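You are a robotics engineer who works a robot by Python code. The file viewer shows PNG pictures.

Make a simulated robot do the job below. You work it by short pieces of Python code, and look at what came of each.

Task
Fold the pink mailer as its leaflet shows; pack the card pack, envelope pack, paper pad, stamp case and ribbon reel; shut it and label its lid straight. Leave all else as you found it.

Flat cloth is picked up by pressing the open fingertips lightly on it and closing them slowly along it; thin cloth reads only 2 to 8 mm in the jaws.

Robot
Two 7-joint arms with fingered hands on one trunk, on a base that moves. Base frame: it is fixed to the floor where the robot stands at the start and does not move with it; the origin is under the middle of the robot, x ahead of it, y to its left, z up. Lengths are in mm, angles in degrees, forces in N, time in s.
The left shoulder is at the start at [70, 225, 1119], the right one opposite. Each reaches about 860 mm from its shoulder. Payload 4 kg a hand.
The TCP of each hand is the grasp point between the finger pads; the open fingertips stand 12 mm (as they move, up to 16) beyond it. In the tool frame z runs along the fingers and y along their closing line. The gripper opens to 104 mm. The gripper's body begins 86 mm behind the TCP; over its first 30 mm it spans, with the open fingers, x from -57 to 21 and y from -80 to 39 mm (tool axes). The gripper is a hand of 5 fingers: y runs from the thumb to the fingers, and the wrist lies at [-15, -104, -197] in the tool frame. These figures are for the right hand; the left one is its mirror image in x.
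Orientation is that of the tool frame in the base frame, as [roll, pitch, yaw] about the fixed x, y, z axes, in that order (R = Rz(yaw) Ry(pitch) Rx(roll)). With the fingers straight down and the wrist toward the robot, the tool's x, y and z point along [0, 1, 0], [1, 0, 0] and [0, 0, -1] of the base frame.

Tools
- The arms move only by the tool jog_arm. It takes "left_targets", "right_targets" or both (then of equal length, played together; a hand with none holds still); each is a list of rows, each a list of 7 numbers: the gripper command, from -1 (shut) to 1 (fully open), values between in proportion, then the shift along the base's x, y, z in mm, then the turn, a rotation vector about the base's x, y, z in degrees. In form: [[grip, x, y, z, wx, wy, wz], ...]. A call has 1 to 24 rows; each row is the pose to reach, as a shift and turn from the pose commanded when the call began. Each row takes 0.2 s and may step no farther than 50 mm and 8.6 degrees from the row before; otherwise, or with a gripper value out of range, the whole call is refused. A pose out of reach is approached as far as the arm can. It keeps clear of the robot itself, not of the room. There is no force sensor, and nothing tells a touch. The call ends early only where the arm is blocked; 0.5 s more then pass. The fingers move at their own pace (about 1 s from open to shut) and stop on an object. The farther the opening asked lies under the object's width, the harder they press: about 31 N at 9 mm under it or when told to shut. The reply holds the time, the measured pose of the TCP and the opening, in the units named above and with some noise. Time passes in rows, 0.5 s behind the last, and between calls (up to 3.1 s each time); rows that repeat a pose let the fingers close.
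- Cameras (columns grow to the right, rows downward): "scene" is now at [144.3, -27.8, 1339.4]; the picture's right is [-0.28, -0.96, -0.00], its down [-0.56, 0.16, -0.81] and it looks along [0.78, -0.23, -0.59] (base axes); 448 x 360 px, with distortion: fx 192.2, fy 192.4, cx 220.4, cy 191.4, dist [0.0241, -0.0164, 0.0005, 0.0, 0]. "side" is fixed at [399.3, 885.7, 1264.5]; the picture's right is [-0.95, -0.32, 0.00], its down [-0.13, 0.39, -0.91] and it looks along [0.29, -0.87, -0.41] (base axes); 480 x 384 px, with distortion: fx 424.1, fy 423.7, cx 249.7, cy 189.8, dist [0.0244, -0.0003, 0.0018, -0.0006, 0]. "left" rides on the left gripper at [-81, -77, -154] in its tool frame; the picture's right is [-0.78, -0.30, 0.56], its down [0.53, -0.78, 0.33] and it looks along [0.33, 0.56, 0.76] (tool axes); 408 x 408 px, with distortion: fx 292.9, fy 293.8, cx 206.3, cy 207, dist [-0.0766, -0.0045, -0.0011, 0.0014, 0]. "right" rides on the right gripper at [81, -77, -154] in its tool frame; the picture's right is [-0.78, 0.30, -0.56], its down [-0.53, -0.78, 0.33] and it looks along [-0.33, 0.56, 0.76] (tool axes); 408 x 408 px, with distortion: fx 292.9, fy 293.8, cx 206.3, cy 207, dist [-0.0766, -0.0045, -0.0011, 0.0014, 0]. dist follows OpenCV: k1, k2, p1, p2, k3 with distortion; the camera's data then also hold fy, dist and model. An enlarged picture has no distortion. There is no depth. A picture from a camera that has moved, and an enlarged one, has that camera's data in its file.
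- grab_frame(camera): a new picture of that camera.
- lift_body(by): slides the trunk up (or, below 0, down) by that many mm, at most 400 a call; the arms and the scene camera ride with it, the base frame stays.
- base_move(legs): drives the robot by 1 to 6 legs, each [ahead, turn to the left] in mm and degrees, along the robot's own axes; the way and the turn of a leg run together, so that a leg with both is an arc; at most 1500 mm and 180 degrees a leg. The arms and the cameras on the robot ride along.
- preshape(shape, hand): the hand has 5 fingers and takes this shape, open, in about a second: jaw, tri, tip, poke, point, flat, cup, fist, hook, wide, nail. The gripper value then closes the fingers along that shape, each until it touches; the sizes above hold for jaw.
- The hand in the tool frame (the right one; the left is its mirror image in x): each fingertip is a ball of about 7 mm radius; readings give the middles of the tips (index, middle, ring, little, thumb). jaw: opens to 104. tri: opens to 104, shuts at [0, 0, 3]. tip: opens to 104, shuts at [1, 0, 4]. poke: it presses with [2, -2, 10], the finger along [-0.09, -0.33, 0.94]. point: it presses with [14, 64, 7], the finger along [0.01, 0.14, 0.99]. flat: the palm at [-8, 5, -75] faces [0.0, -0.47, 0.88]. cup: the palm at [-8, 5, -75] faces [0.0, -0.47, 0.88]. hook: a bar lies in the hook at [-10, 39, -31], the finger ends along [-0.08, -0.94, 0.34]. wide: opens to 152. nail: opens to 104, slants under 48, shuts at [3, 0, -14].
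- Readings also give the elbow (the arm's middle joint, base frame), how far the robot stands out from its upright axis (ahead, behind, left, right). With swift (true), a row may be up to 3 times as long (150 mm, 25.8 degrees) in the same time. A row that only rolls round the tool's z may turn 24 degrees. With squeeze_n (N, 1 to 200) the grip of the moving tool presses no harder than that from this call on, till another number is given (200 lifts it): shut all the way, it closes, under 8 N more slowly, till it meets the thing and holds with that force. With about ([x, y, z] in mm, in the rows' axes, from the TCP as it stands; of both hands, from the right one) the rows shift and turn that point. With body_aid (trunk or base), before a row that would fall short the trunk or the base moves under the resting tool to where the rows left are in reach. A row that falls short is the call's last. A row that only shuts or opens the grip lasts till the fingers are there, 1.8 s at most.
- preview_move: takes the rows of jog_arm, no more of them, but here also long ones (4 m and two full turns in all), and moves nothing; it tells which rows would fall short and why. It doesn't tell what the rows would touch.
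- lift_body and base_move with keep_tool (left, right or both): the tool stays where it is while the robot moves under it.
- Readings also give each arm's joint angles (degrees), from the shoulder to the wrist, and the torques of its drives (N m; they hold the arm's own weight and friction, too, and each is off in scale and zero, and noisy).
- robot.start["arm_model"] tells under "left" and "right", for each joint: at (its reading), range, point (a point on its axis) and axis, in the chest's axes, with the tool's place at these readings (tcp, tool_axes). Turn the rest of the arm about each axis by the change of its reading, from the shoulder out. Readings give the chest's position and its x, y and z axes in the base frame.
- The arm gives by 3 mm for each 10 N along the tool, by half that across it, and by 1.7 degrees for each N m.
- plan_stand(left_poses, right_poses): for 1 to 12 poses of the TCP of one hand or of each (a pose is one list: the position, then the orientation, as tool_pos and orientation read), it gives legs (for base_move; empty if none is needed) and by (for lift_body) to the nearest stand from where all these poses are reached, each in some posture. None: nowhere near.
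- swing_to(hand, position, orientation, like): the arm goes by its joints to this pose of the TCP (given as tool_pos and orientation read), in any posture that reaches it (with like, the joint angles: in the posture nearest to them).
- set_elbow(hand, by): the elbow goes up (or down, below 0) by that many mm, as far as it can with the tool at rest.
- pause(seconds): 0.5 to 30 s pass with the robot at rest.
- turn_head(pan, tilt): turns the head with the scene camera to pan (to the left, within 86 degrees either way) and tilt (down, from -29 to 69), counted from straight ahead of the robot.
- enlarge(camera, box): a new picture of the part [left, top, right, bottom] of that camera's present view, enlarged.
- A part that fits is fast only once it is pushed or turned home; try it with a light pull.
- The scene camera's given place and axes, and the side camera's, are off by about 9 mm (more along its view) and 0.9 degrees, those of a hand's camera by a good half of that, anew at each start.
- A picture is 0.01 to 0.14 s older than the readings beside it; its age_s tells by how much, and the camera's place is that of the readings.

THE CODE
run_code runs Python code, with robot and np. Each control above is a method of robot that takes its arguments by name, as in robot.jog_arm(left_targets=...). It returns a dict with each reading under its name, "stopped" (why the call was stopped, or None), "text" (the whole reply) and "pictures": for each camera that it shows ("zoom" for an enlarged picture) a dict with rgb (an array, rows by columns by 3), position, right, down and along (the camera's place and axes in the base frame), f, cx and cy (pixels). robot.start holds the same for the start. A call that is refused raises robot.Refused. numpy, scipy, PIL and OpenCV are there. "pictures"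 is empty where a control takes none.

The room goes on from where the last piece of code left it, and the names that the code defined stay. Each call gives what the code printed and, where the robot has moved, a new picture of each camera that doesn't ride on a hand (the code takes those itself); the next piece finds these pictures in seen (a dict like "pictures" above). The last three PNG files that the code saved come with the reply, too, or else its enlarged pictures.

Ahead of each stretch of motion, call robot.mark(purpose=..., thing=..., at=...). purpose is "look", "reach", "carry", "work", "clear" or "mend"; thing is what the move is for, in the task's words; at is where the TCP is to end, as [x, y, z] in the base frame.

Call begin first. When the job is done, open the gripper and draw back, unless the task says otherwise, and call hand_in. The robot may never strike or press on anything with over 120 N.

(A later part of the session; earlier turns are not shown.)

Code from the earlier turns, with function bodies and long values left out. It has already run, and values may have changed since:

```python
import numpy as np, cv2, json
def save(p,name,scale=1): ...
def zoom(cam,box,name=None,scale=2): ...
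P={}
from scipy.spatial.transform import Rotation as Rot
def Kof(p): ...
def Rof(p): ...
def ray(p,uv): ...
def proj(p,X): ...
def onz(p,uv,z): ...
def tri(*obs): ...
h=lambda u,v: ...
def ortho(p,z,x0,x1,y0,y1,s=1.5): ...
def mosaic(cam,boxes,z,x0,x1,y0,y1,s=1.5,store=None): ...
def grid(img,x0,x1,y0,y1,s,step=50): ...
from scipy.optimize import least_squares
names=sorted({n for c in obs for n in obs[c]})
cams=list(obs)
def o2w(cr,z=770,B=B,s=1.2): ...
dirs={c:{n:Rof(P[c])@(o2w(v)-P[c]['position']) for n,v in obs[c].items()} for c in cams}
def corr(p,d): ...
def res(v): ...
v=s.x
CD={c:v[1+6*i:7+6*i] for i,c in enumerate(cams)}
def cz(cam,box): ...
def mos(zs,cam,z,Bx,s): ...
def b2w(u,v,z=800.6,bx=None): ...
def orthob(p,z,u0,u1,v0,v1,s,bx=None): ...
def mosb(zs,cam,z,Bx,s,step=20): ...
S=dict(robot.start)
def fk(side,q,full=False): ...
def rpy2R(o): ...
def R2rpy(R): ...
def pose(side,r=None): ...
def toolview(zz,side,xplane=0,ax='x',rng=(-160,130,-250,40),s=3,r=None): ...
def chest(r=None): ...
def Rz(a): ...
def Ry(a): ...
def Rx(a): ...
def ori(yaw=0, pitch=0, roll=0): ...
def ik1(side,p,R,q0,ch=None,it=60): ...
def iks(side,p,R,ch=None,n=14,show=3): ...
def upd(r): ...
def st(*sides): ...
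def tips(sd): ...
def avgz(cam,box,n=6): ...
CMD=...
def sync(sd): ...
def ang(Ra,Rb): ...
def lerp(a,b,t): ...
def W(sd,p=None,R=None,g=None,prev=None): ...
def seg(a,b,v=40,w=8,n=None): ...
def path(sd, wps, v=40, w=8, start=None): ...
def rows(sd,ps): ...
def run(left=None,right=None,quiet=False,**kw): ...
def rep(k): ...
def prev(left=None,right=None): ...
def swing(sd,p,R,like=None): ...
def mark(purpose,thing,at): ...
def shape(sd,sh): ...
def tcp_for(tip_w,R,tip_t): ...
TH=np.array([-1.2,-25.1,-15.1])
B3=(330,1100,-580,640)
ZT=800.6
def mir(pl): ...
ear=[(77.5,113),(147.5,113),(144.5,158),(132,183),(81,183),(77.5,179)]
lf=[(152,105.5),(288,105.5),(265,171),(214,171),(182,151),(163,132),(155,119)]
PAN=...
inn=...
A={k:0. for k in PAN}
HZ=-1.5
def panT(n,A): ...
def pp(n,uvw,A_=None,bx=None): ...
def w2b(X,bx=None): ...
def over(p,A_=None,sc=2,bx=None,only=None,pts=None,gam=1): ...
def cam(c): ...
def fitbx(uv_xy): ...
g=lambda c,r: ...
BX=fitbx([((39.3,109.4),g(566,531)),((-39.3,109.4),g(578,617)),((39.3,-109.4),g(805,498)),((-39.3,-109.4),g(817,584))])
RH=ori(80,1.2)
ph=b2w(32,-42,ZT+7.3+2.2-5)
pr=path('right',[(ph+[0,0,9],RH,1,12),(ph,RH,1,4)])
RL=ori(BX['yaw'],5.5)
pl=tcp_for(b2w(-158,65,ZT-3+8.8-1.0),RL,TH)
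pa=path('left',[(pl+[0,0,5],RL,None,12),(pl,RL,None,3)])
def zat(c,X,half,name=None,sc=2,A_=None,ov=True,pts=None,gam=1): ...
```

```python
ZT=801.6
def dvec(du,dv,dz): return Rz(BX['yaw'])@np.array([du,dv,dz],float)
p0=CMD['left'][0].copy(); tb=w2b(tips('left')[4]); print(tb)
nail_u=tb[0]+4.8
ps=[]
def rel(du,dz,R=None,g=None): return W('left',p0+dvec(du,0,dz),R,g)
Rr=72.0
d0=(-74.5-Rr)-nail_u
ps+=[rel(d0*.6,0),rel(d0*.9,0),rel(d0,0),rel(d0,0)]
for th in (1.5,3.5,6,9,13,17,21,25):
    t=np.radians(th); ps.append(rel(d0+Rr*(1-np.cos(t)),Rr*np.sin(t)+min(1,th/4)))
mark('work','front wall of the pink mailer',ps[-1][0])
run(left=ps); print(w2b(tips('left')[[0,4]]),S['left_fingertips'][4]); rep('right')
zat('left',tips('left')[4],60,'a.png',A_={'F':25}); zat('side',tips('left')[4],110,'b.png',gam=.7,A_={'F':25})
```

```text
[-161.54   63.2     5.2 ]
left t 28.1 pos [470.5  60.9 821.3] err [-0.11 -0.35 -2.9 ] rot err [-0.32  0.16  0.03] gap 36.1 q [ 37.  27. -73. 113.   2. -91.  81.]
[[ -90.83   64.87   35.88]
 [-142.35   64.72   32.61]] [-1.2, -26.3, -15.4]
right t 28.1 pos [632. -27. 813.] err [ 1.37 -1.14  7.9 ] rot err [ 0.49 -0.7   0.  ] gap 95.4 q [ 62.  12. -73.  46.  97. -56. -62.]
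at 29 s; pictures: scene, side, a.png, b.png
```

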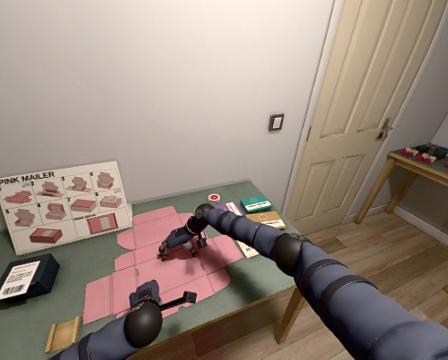

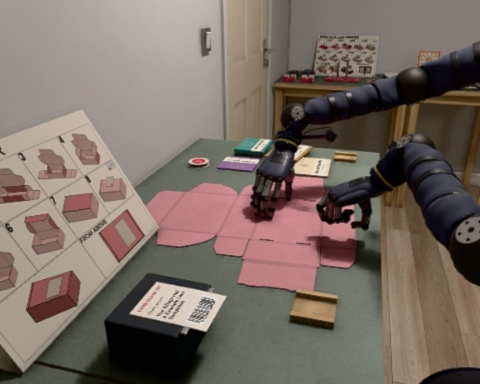

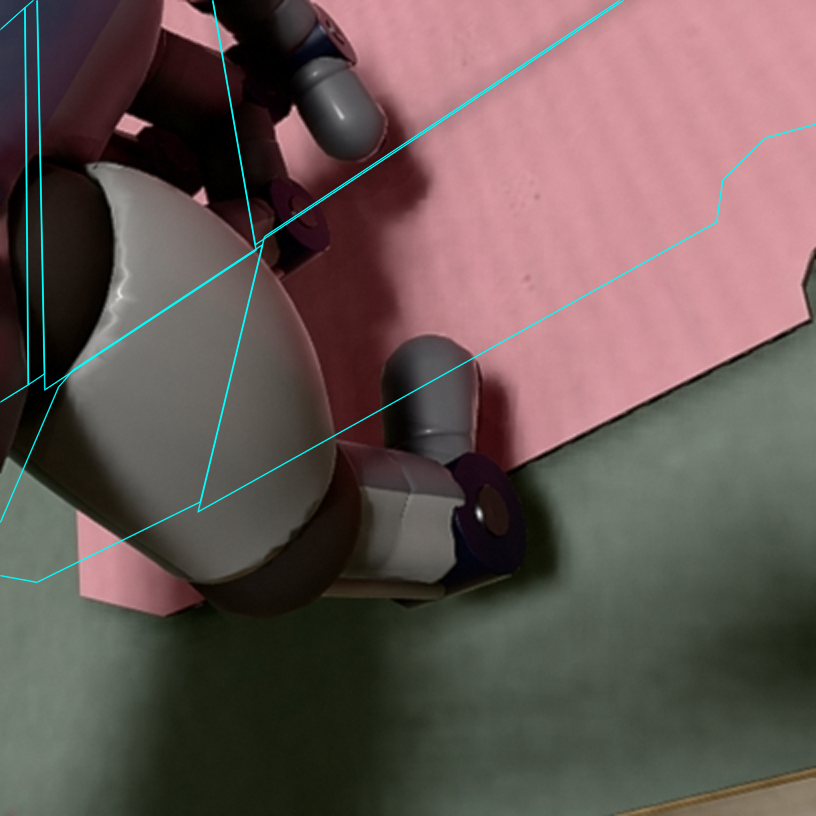

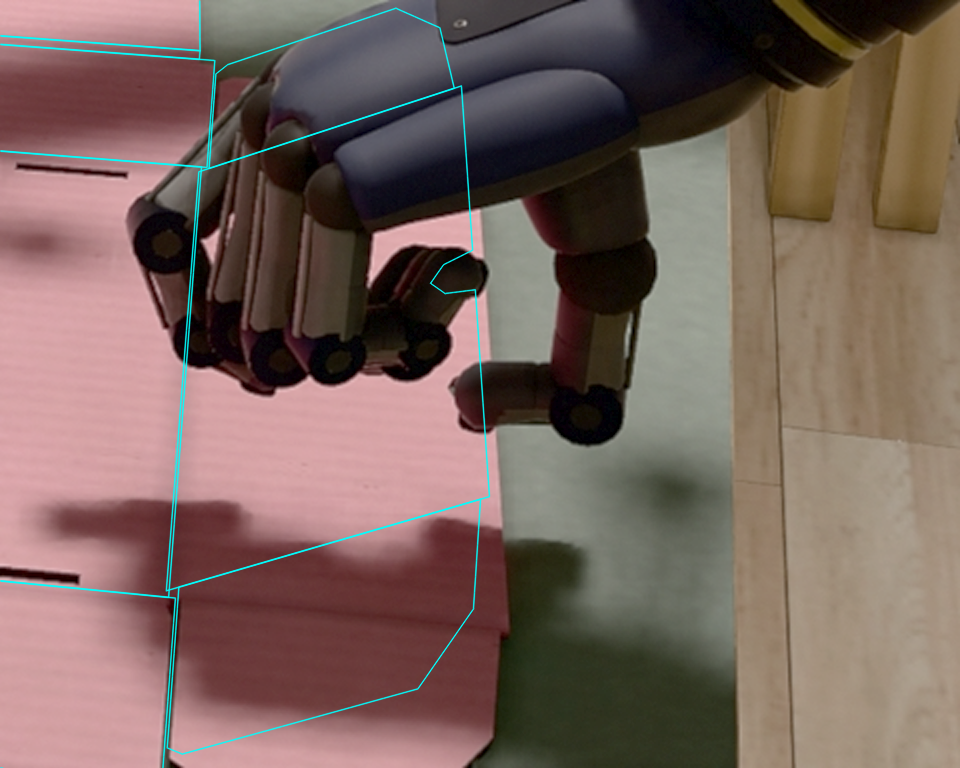

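```python
r=robot.grab_frame(camera='left'); print(r.keys(), r['text'])
print(np.array([robot.grab_frame(camera='left')['pictures']['left']['position'] for i in range(5)]))
print(S['text'])
save(over(cam('left')),'a.png'); save(over(cam('right')),'b.png')
```

```text
dict_keys(['stopped', 'text', 'taken', 'pictures']) taken
[[392.  -31.2 968.6]
 [392.  -31.2 968.6]
 [392.  -31.3 968.6]
 [392.  -31.3 968.6]
 [392.  -31.3 968.6]]
time_s: 28.1
left_tool_pos: [470.5, 60.9, 821.3]
left_orientation: [174.7, 0.3, 97.9]
left_finger_gap: 36.1
left_shape: nail
left_fingertips: [[-1.1, 25.3, -13.9], [8.9, -3.8, -46.7], [24.8, -6.8, -54.4], [36.2, -8.0, -61.6], [-1.2, -26.3, -15.4]]
left_joint angles: [37.3, 27.2, -72.7, 113.3, 1.9, -91.1, 80.9]
left_joint torques: [13.31, -0.14, 4.21, 4.98, -0.62, 0.12, -0.19]
left_elbow: [259.4, 357.8, 980.1]
right_tool_pos: [632.0, -27.0, 813.0]
right_orientation: [178.2, 0.6, 170.0]
right_finger_gap: 95.4
right_shape: jaw
right_fingertips: [[6.0, 59.5, 3.4], [-11.0, 59.1, 4.0], [-26.9, 60.5, 0.2], [-42.4, 56.0, -19.0], [-0.3, -57.8, 1.2]]
right_joint angles: [62.5, 12.4, -73.0, 46.0, 97.4, -55.6, -62.3]
right_joint torques: [11.33, -1.24, 0.77, 1.25, -0.39, 0.6, -0.05]
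right_elbow: [357.7, -281.8, 1075.7]
left joints allow a turn about the tool's z of: [260.0, -50.0]
trunk travel left (down, up): [-715.0, 225.0]
robot x, y, heading: [-0.6, -2.7, -0.3]
stands out: [696.0, 270.0, 427.0, 354.0]
chest position: [-1.8, -1.3, 1220.8]
chest axes: [[1.0, -0.0076, 0.0019], [0.0076, 1.0, 0.0005], [-0.0019, -0.0005, 1.0]]
head pan, tilt: [-16.4, 35.8]
at 32 s; pictures: a.png, b.png
```

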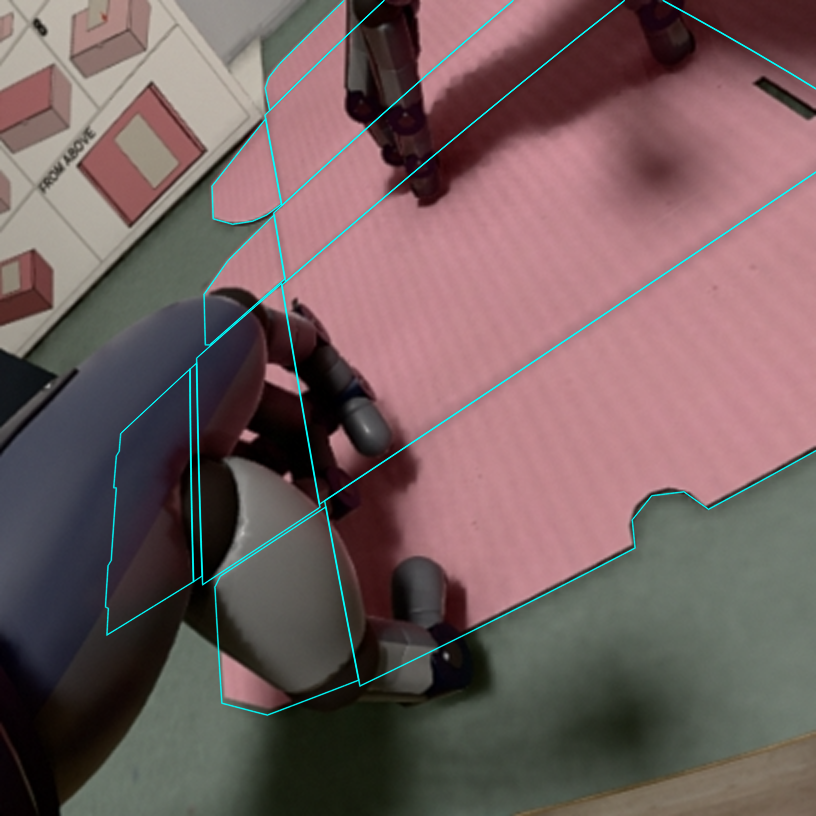

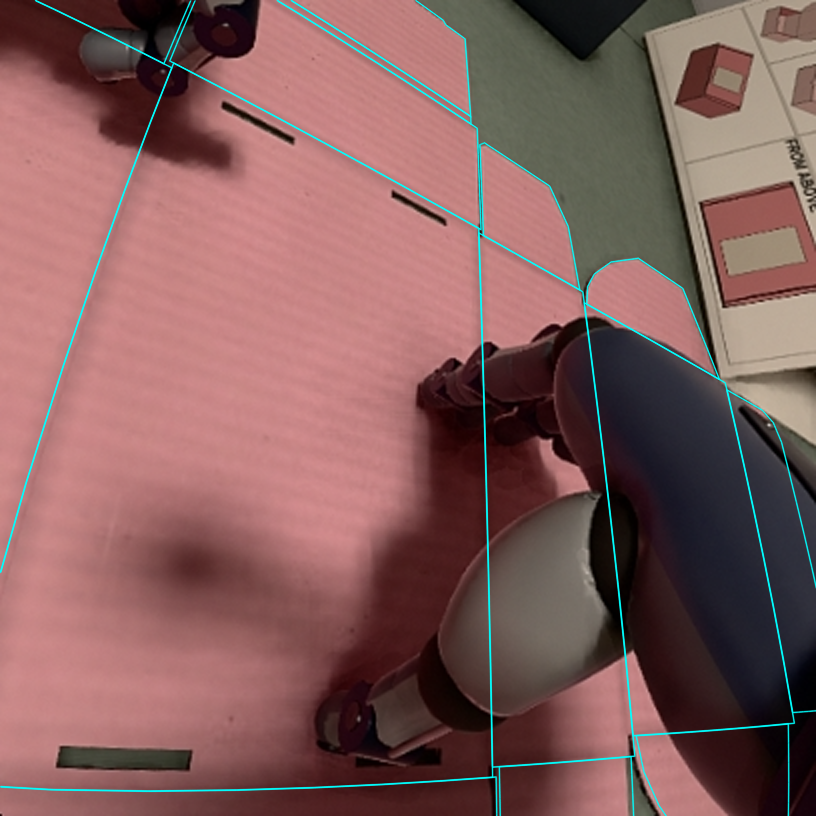

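```python
PAIRS={'left':[],'right':[]}
def rawcam(sd): return robot.grab_frame(camera=sd)['pictures'][sd]
def addpair(sd,p,R,c):
    PAIRS[sd].append((R.T@(np.array(c['position'])-p),R.T@Rof(c).T))
for sd in PAIRS:
    c0=robot.start
    addpair(sd,*pose(sd),rawcam(sd))
l0={'position':np.array([534.,-60.8,1194.2]),'right':[-0.2962,-0.776,-0.5569],'down':[-0.7774,0.5345,-0.3315],'along':[0.5549,0.3347,-0.7616]}
r0={'position':np.array([331.6,-376.6,1093.5]),'right':[0.296,-0.7749,0.5585],'down':[-0.7768,-0.5356,-0.3313],'along':[0.5559,-0.3357,-0.7605]}
for k in range(4):
    addpair('left',*pose('left',robot.start),l0); addpair('right',*pose('right',robot.start),r0)
def xpose(sd):
    c=rawcam(sd); t=np.mean([a for a,_ in PAIRS[sd]],0); Rm=Rot.from_matrix(np.array([b for _,b in PAIRS[sd]])).mean().as_matrix()
    R=Rof(c).T@Rm.T; return np.array(c['position'])-R@t,R
def xtips(sd):
    p,R=xpose(sd); return np.array(S[sd+'_fingertips'])@R.T+p
def sync(sd): CMD[sd][0],CMD[sd][1]=xpose(sd)
def rep(k):
    addpair(k,*pose(k),rawcam(k))
    p,R=xpose(k); print(k,'t',S['time_s'],'pos',p,'err(box)',(p-CMD[k][0])@Rz(BX['yaw']),'rot err',np.degrees(Rot.from_matrix(R@CMD[k][1].T).as_rotvec()),'gap',S[k+'_finger_gap'],'q',np.round(S[k+'_joint angles']))
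for sd in PAIRS: print([a for a,_ in PAIRS[sd]][:2]); rep(sd)
RL=ori(BX['yaw'],14); pl=tcp_for(b2w(-164,65,822),RL,[-1,-36,-12])
mark('mend','front wall of the pink mailer',pl)
run(left=path('left',[(pl,RL,0.12)],v=10)+[W('left',pl,RL,0.12)])
print(S['left_fingertips'],w2b(xtips('left')))
u=proj(cam('side'),xtips('left')[4])[0]
zz=avgz('side',[u[0]-45,u[1]-38,u[0]+25,u[1]+18]); 
Sx=dict(S); p,R=xpose('left'); Sx['left_tool_pos']=p; Sx['left_orientation']=R2rpy(R)
save(toolview(zz,'left',rng=(-70,60,-60,15),s=10,r=Sx),'a.png')
```

```text
[array([ -81.31,  -76.47, -154.6 ]), array([ -80.33,  -76.2 , -155.04])]
left t 28.1 pos [470.72  60.47 821.28] err(box) [ 0.   -0.79 -2.92] rot err [-0.24  0.06  0.  ] gap 36.1 q [ 37.  27. -73. 113.   2. -91.  81.]
[array([  81.76,  -77.11, -154.16]), array([  83.27,  -76.3 , -152.55])]
right t 28.1 pos [632.67 -27.78 813.91] err(box) [ 1.75 -2.18  8.81] rot err [ 0.45 -0.56 -0.03] gap 95.4 q [ 62.  12. -73.  46.  97. -56. -62.]
left t 36.0 pos [457.51  57.23 817.41] err(box) [-1.95 -1.98 -1.65] rot err [-0.1   0.12  0.03] gap 57.7 q [ 34.  27. -78. 115. -12. -92.  85.]
[[1.0, 36.1, -6.6], [8.9, -3.8, -46.7], [24.8, -6.8, -54.4], [36.2, -8.0, -61.6], [0.0, -37.2, -7.3]] [[ -94.57   65.03   30.84]
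 [-142.91   72.96   60.21]
 [-147.68   88.86   66.95]
 [-150.57  100.27   73.63]
 [-165.9    63.98   13.97]]
at 37 s; pictures: scene, side, a.png
```

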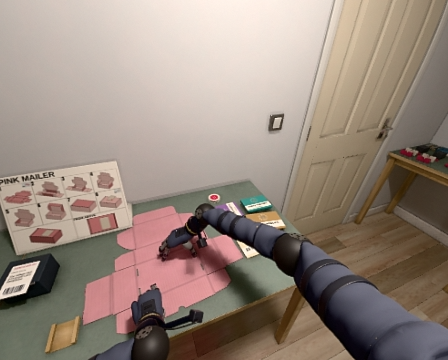

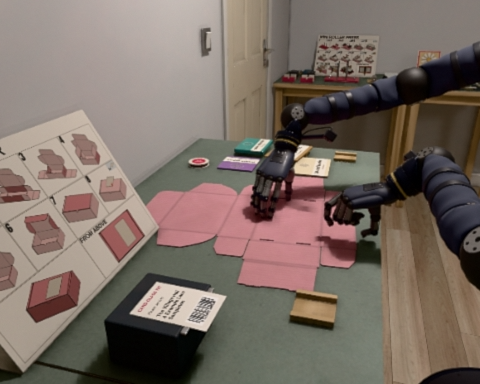

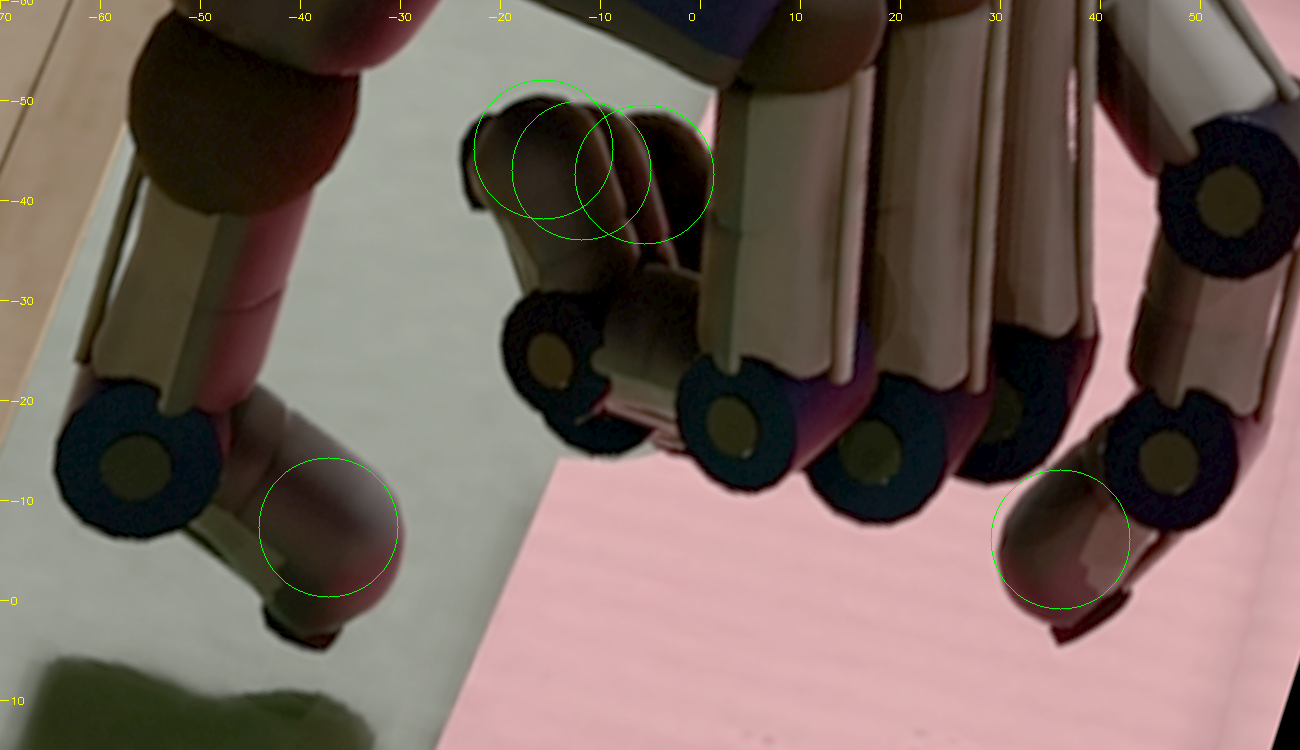

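```python
sync('left'); RL=ori(BX['yaw'],18); TH=np.array(S['left_fingertips'][4])
pl=tcp_for(b2w(-160,64,ZT-3+8.5-2.5),RL,TH)
mark('mend','front wall of the pink mailer',pl)
run(left=path('left',[(pl+[0,0,5],RL,None,8),(pl,RL,None,3)])); print(w2b(xtips('left')[4]),S['left_fingertips'][4])
p0=CMD['left'][0].copy()
run(left=[rel(4,0),rel(7,0),rel(9,0),rel(10,0)]); print(w2b(xtips('left')[4]),S['left_fingertips'][4])
zat('left',xtips('left')[4],35,'a.png'); zat('side',xtips('left')[4],50,'b.png',gam=.55,ov=False)
```

```text
left t 40.6 pos [464.68  59.23 811.85] err(box) [1.63 1.01 2.7 ] rot err [-0.3   0.24  0.08] gap 57.3 q [ 33.  27. -79. 114. -17. -90.  87.]
[-158.13   64.45    6.9 ] [-0.5, -36.6, -8.2]
left t 42.3 pos [470.9   59.74 813.54] err(box) [-2.14  0.67  4.39] rot err [-0.27  0.35 -0.31] gap 58.0 q [ 34.  27. -79. 113. -16. -89.  86.]
[-153.27   64.36    6.88] [-0.5, -38.5, -6.9]
at 44 s; pictures: scene, side, a.png, b.png
```

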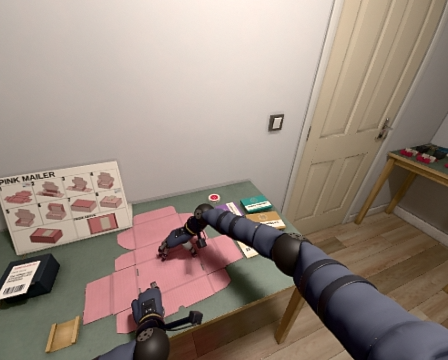

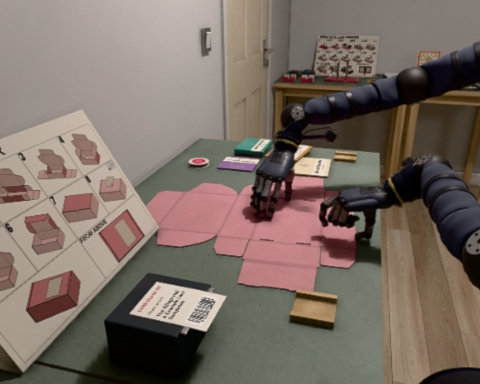

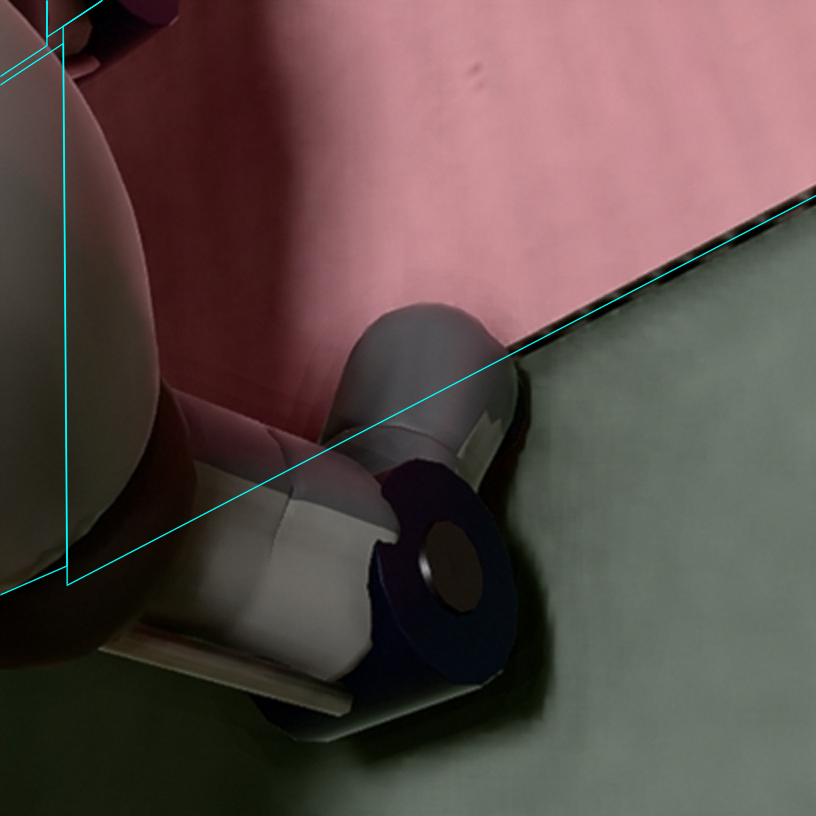

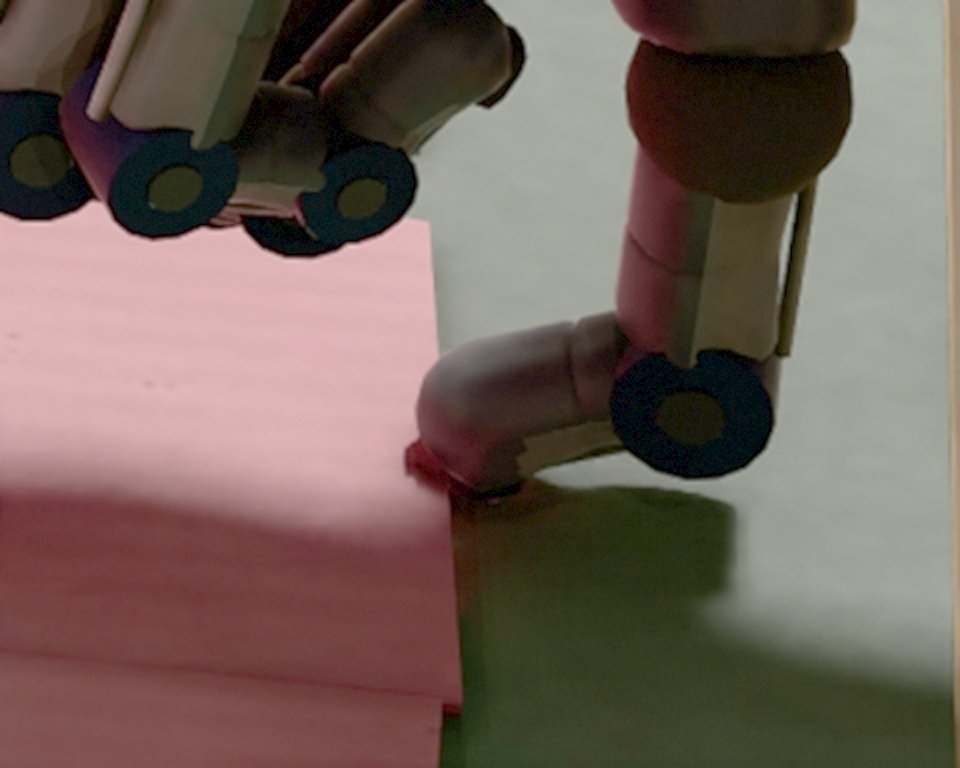

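```python
mark('work','front wall of the pink mailer',p0+dvec(10,0,10))
run(left=[rel(10,2),rel(10,4),rel(10,6),rel(10.1,8),rel(10.3,10.5)]); print(w2b(xtips('left')[4]),S['left_fingertips'][4])
zat('left',xtips('left')[4],35,'a.png'); zat('side',xtips('left')[4],70,'b.png',gam=.55,ov=True)
```

```text
left t 45.4 pos [470.65  60.35 816.77] err(box) [-2.61  1.3  -2.88] rot err [-0.18  0.22 -0.15] gap 58.3 q [ 35.  28. -79. 114. -15. -90.  87.]
[-153.67   64.89    9.97] [-0.5, -38.5, -6.9]
at 47 s; pictures: scene, side, a.png, b.png
```

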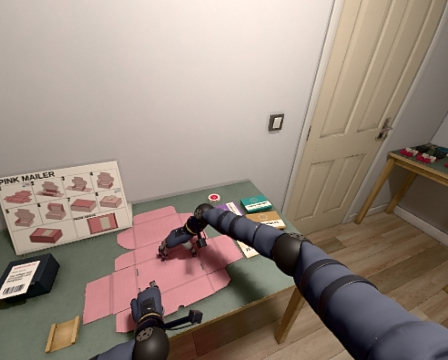

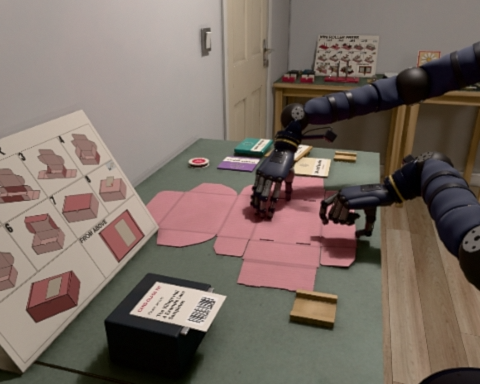

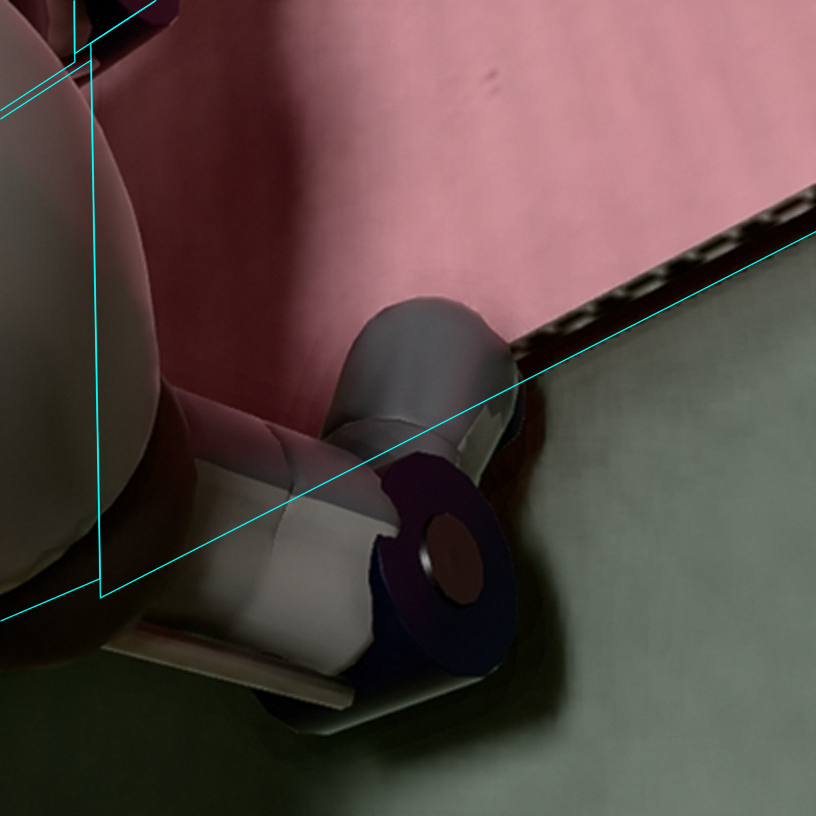

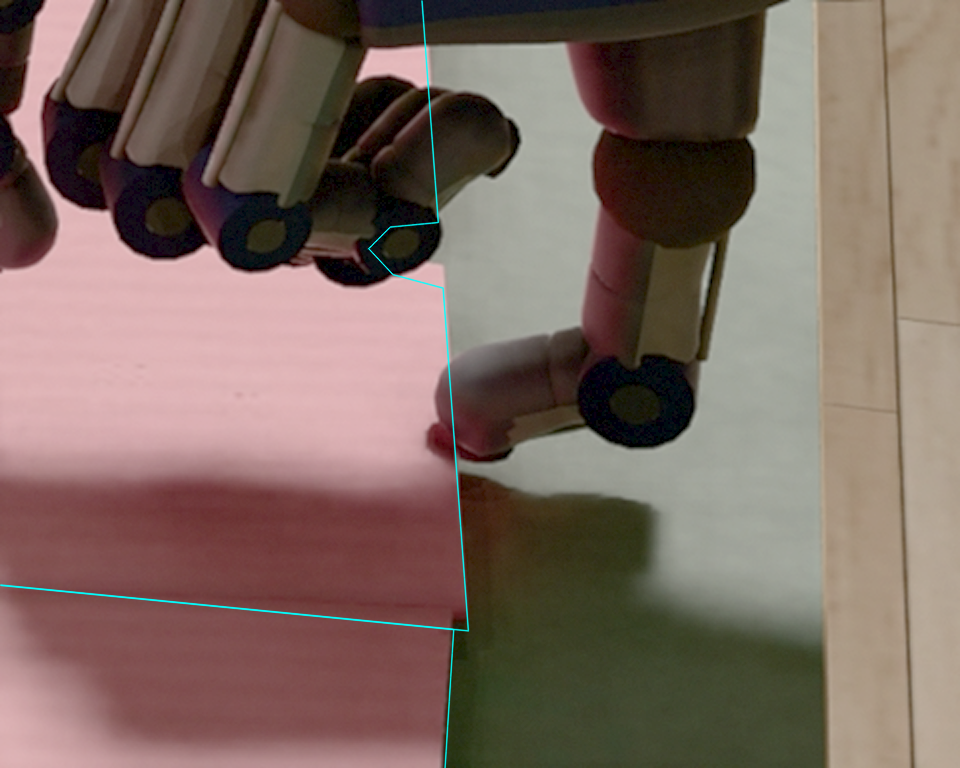

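```python
ps=[]
for th in (5,9,14,20,26,33,40):
    t=np.radians(th); ps.append(rel(10.3+75*(1-np.cos(t)),7.5+75*np.sin(t)-1.0*min(1,th/20)))
mark('work','front wall of the pink mailer',ps[-1][0])
run(left=ps); print(w2b(xtips('left')[4]),S['left_fingertips'][4])
A['F']=40
save(over(cam('left')),'a.png'); zat('side',xtips('left')[4],130,'b.png',gam=.6,ov=True)
```

```text
left t 48.9 pos [492.22  62.9  862.35] err(box) [ 1.56  0.87 -1.51] rot err [-0.11 -0.22 -0.13] gap 57.5 q [ 38.  28. -75. 117. -10. -93.  82.]
[-130.14   64.64   55.59] [-0.3, -36.9, -6.8]
at 50 s; pictures: scene, side, a.png, b.png
```

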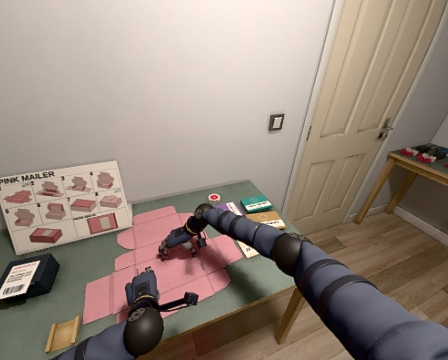

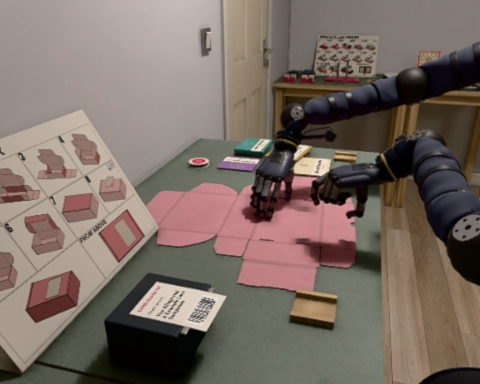

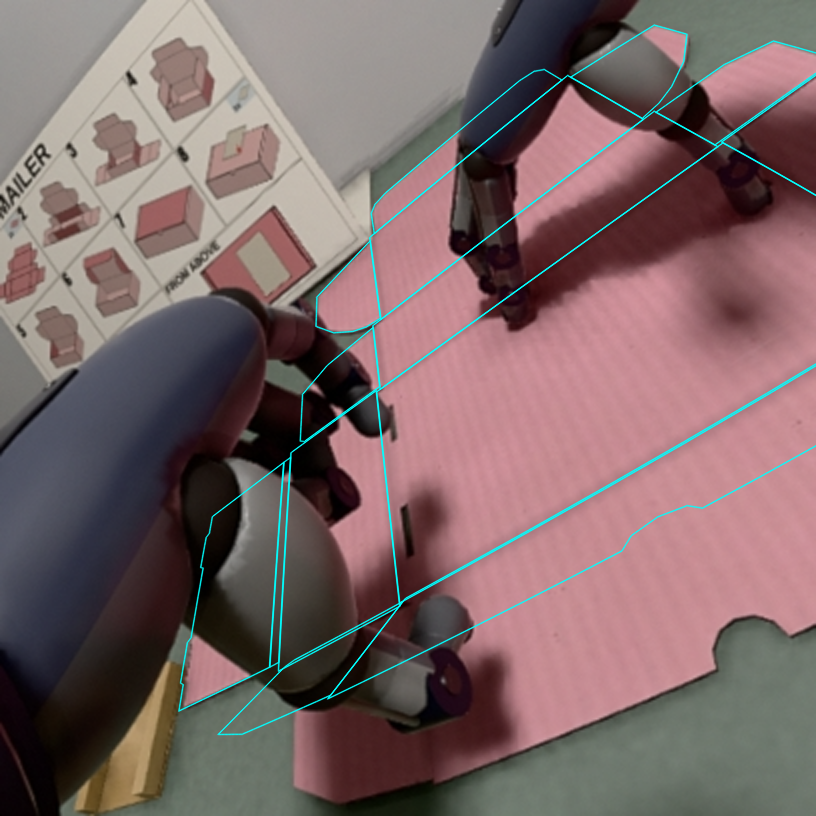

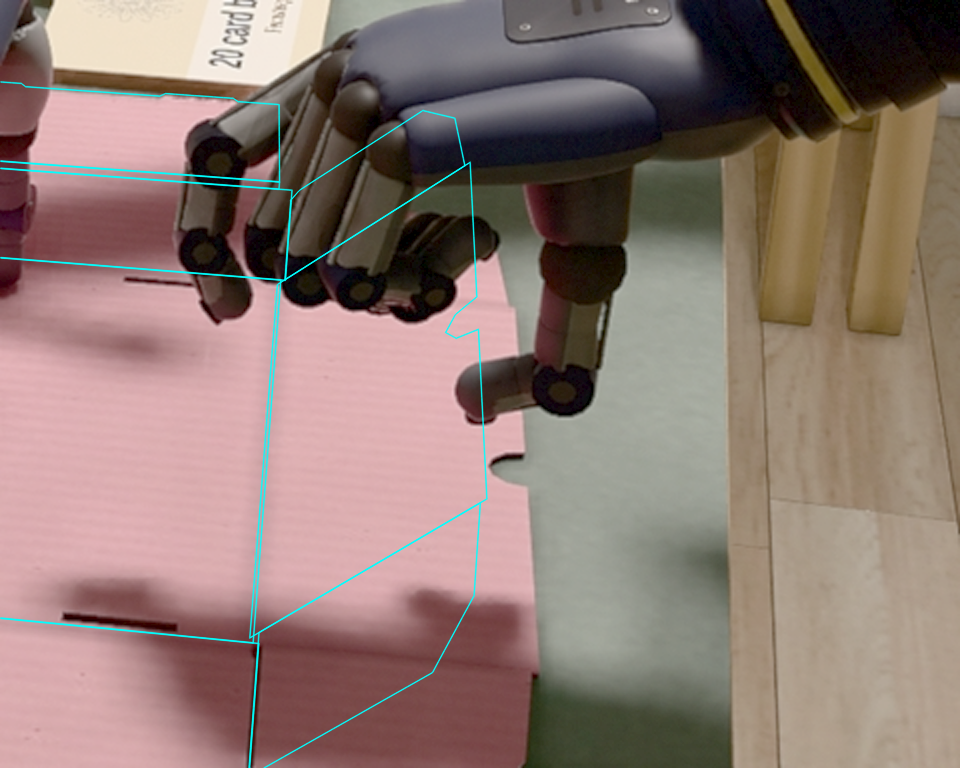

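```python
A['F']=0
zat('left',b2w(-149,0,ZT),50,'a.png'); zat('side',b2w(-120,140,ZT),70,'b.png',gam=.6,ov=True)
zat('right',xtips('left')[4],60,'c.png',gam=.6,ov=False)
```

```text
at 54 s; pictures: a.png, b.png, c.png
```

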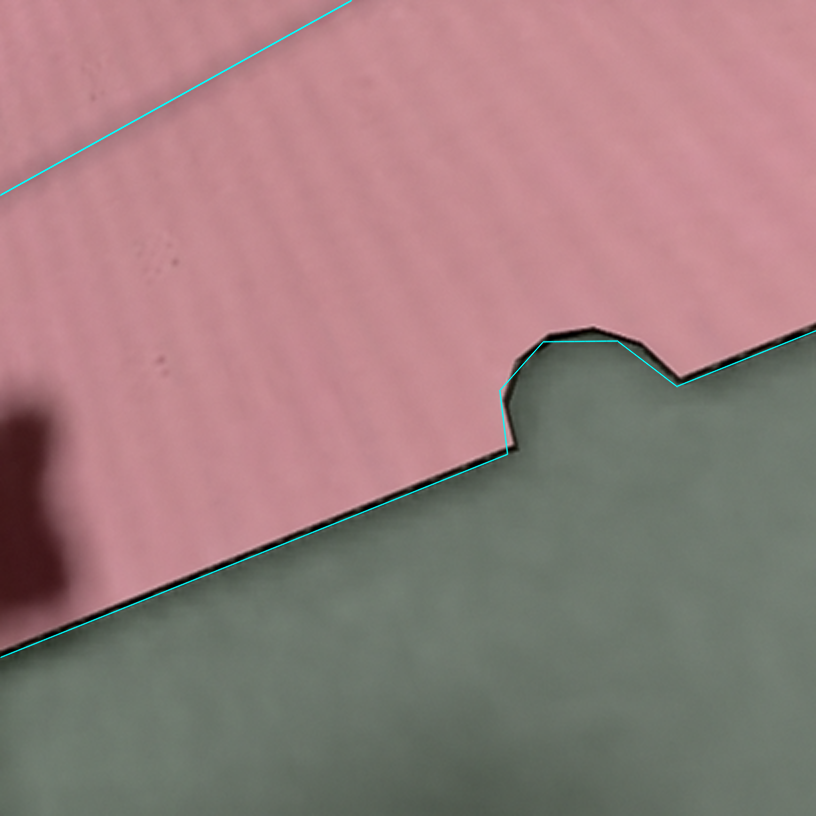

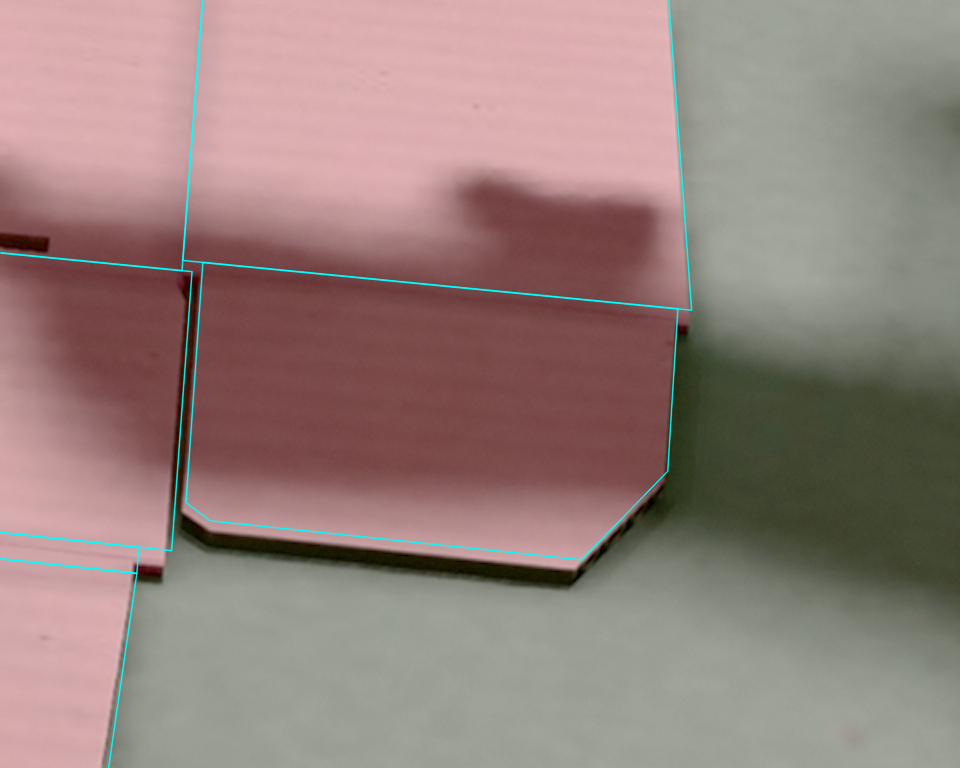

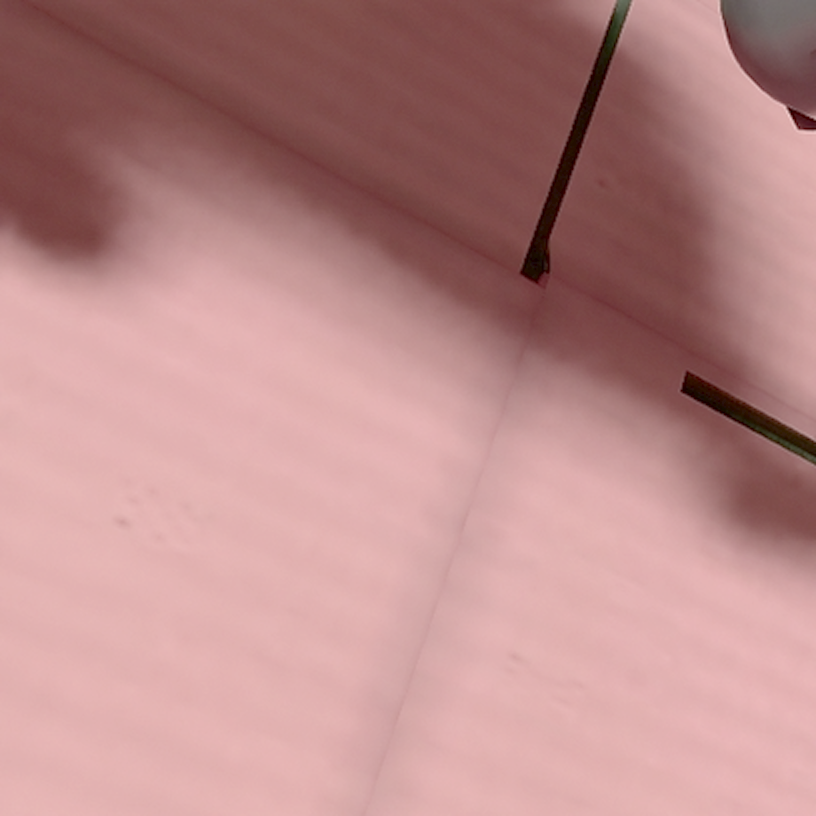

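```python
ZT=803.0
def outline_pts():
    out=[]
    def add(a,b,n,k=4):
        for t in np.linspace(.12,.88,k): out.append((np.array(a)*(1-t)+np.array(b)*t,np.array(n,float)))
    for sg in (1,-1):
        add((-149.5,15*sg),(-149.5,110*sg),(-1,0)); add((-130,183*sg),(-82,183*sg),(0,sg)); add((82,183*sg),(130,183*sg),(0,sg))
        add((-24,271*sg),(24,271*sg),(0,sg)); add((71.5,200*sg),(69,270*sg),(1,0)); add((-71.5,200*sg),(-69,270*sg),(-1,0))
        add((365,0),(365,78*sg),(1,0)); add((300,100*sg),(342,100*sg),(0,sg)); add((216,171*sg),(263,171*sg),(0,sg))
        for su in (1,-1):
            add((su*26,107*sg),(su*53,107*sg),(0,sg),2); add((su*26,112*sg),(su*53,112*sg),(0,-sg),2)
            out.append((np.array([su*23.7,109.5*sg]),np.array([su,0.]))); out.append((np.array([su*55.,109.5*sg]),np.array([-su,0.])))
    return out
from scipy.ndimage import map_coordinates, gaussian_filter
def edge_obs(c,zs,rng_=4.):
    res_=[]
    for uv,n in outline_pts():
        ts=np.arange(-rng_,rng_,.1); X=b2w(uv[0]+ts*n[0],uv[1]+ts*n[1],np.full(len(ts),ZT)).T
        for z in zs:
            q=corr(z,CD[c]); d=(X[0]-q['position'])@Rof(q).T
            if d[2]<20: continue
            px=proj(q,X); H,Wd=z['rgb'].shape[:2]
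            if px.min()<3 or px[:,0].max()>Wd-3 or px[:,1].max()>H-3: continue
            im=z['rgb'].astype(float); rr=map_coordinates(im[...,0],px[:,::-1].T,order=1); gg=map_coordinates(im[...,1],px[:,::-1].T,order=1)
            if rr[:8].mean()<130 or (rr-gg)[:8].mean()<35: break
            gr=np.gradient(gaussian_filter(rr,2)); i=gr.argmin()
            if gr[i]<-1.5 and 5<i<len(ts)-5 and rr[i:i+15].min()<0.72*rr[:8].mean(): res_.append((c,z,px[i],uv,n))
            break
    return res_
ZS={'scene':[zoom('scene',[x,y,x+70,y+56]) for x in (80,135,190) for y in (205,250,295)],
'side':[zoom('side',[x,y,x+80,y+64]) for x in (145,215,285) for y in (170,228)],
'left':[zoom('left',[x,y,x+140,y+140]) for x in (130,268) for y in (0,134,268)],
'right':[zoom('right',[x,y,x+140,y+140]) for x in (0,134,268) for y in (0,134,268)]}
EO=sum([edge_obs(c,ZS[c]) for c in cams],[]); print({c:sum(e[0]==c for e in EO) for c in cams})
def res2(v):
    out=[]; bx={'c':v[24:26],'yaw':v[26]}
    for i,c in enumerate(cams):
        d=v[6*i:6*i+6]; k=1 if i<2 else .55
        out+=list(d[:3]/(np.array([4,4,7])*k))+list(d[3:]/(.52*k))
    for c,z,px,uv,n in EO:
        i=cams.index(c); X=onz(corr(z,v[6*i:6*i+6]),px,ZT); out.append((w2b(X,bx)[:2]-uv)@n/0.7)
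    for i,c in enumerate(cams):
        q=corr(P0[c],v[6*i:6*i+6])
        for nme,dv in dirs[c].items():
            w=Rof(q).T@dv; X=q['position']+w*(ZT-q['position'][2])/w[2]; j=27+2*names.index(nme); out+=list((X[:2]-v[j:j+2])/1.0)
    return np.array(out)
P0={'scene':P['scene'],'side':P['side'],'left':l0,'right':r0}
s=least_squares(res2,np.r_[np.concatenate([CD[c] for c in cams]),BX['c'],BX['yaw'],v[25:]],loss='soft_l1')
print(s.x[:24].reshape(4,6),s.x[24:27],np.percentile(np.abs(s.fun[24:24+len(EO)])*.7,[50,90,100]))
```

```text
{'scene': 62, 'side': 20, 'left': 17, 'right': 13}
[[ 2.87 -5.69 -0.43 -0.63 -0.92 -0.06]
 [ 1.09 -2.6  -8.5  -0.49  0.21  0.08]
 [-2.58  3.24  0.47  0.24 -0.47  0.07]
 [ 0.37 -1.31 -0.74  0.04  0.01 -0.58]] [593.29  12.13   7.75] [0.19 0.49 2.46]
at 59 s; pictures: 217_zoom.png, 218_zoom.png, 219_zoom.png
```

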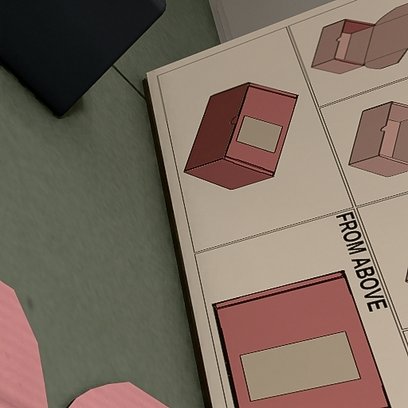

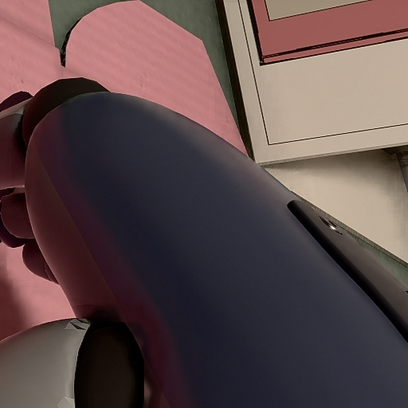

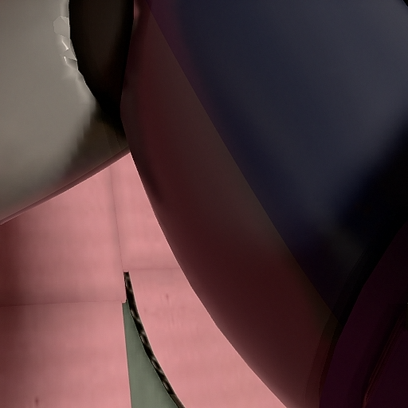

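```python
CD={c:s.x[6*i:6*i+6] for i,c in enumerate(cams)}; BX={'c':s.x[24:26],'yaw':s.x[26]}
_s=np.linspace(0,1,101); _y=-50-5*_s+20*np.sin(np.radians(-26+89*_s)); _z=-16.5+20*np.cos(np.radians(-26+89*_s))
def thumb_nail(g):
    y=-(26*(g+1)+7.2); k=np.interp(y,_y,_s); return np.array([0,y,np.interp(k,_s,_z)]),89*k
def tp(u,v,z,yaw,pitch,g):
    R=ori(BX['yaw']+yaw,pitch); return [tcp_for(b2w(u,v,z),R,thumb_nail(g)[0]),R,g]
a=tp(-165,64,815,0,8,1); b=tp(-159,64,806.3,0,8,1); c=tp(-152,64,806.3,0,8,1)
mark('mend','front wall of the pink mailer',c[0])
run(left=path('left',[(*a,18),(*b,5),(*c,3)])); print(w2b(xtips('left')[4]),S['left_fingertips'][4])
zat('side',xtips('left')[4],50,'a.png',gam=.55,ov=True)
```

```text
left t 61.4 pos [491.82  63.61 816.09] err(box) [-0.03  0.69  0.09] rot err [ 0.   -0.01 -0.09] gap 94.1 q [ 37.  27. -73. 110.  -1. -88.  80.]
[-155.04   63.41    5.11] [-0.8, -60.9, -0.8]
at 62 s; pictures: scene, side, a.png
```

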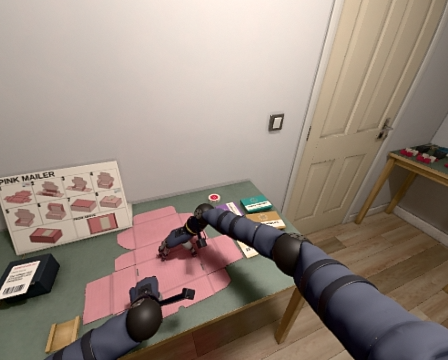

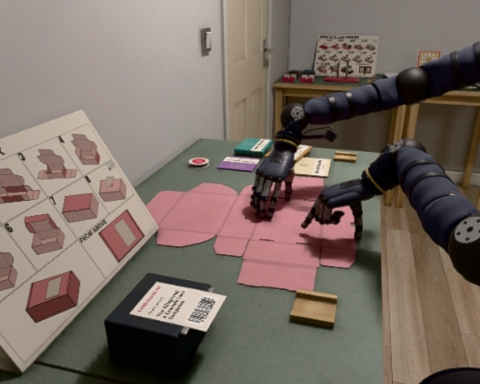

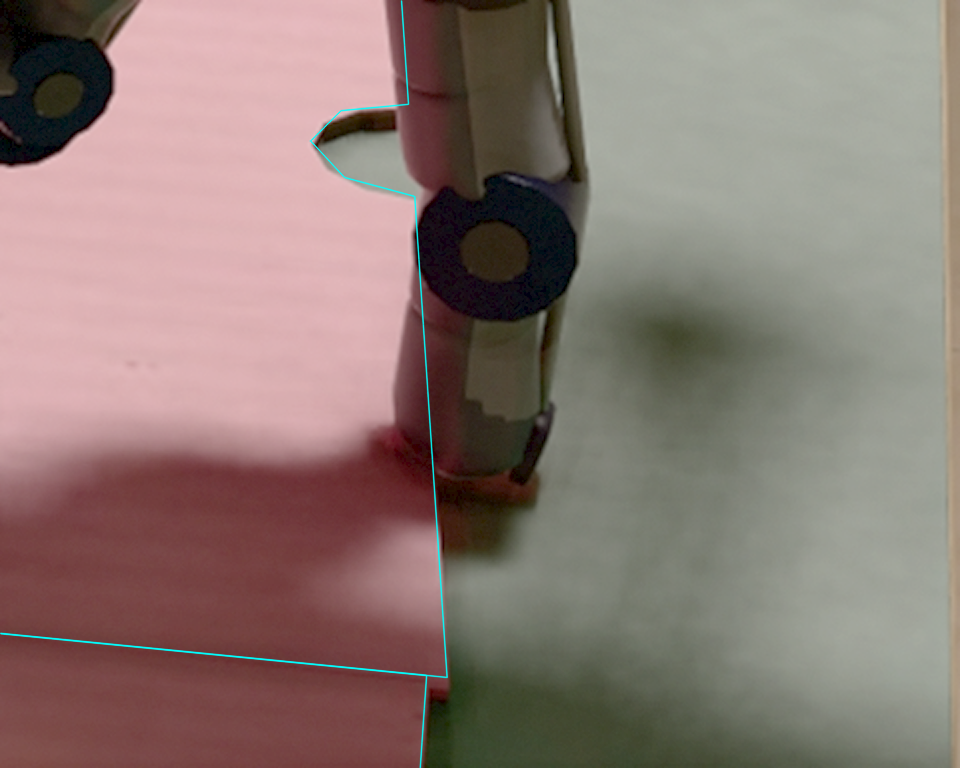

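```python
ps=[tp(-151,64,805.3,0,8,1)]
for k in range(1,12):
    g=1-0.068*k; pitch=8+12*k/11; phi=thumb_nail(g)[1]+pitch-8
    al=-36+phi if phi<36 else (0 if phi<59 else phi-59)
    zb=805.3+1.1*k
    he=(zb-806)+(7.3*(np.sin(np.radians(al))+.59)+min(3,max(0,(phi-36)/23*3)))
    arc=75-np.sqrt(75**2-max(he,0)**2)
    ps.append(tp(-149.5-7.3*np.cos(np.radians(al))+4.4+arc,64,zb,0,pitch,g))
mark('work','front wall of the pink mailer',ps[-1][0])
run(left=ps); print(w2b(xtips('left')[4]),S['left_fingertips'][4],thumb_nail(g))
zat('side',xtips('left')[4],80,'a.png',gam=.55,ov=True); zat('left',xtips('left')[4],50,'b.png',ov=True)
```

```text
left t 65.1 pos [476.81  63.79 828.88] err(box) [1.86 2.89 0.22] rot err [-0.07  0.05 -0.  ] gap 65.5 q [ 35.  28. -79. 115. -17. -90.  86.]
[-145.75   66.29   13.43] [-0.6, -39.3, -1.0] (array([  0.  , -39.75,  -2.48]), np.float64(71.50122517603671))
at 67 s; pictures: scene, side, a.png, b.png
```

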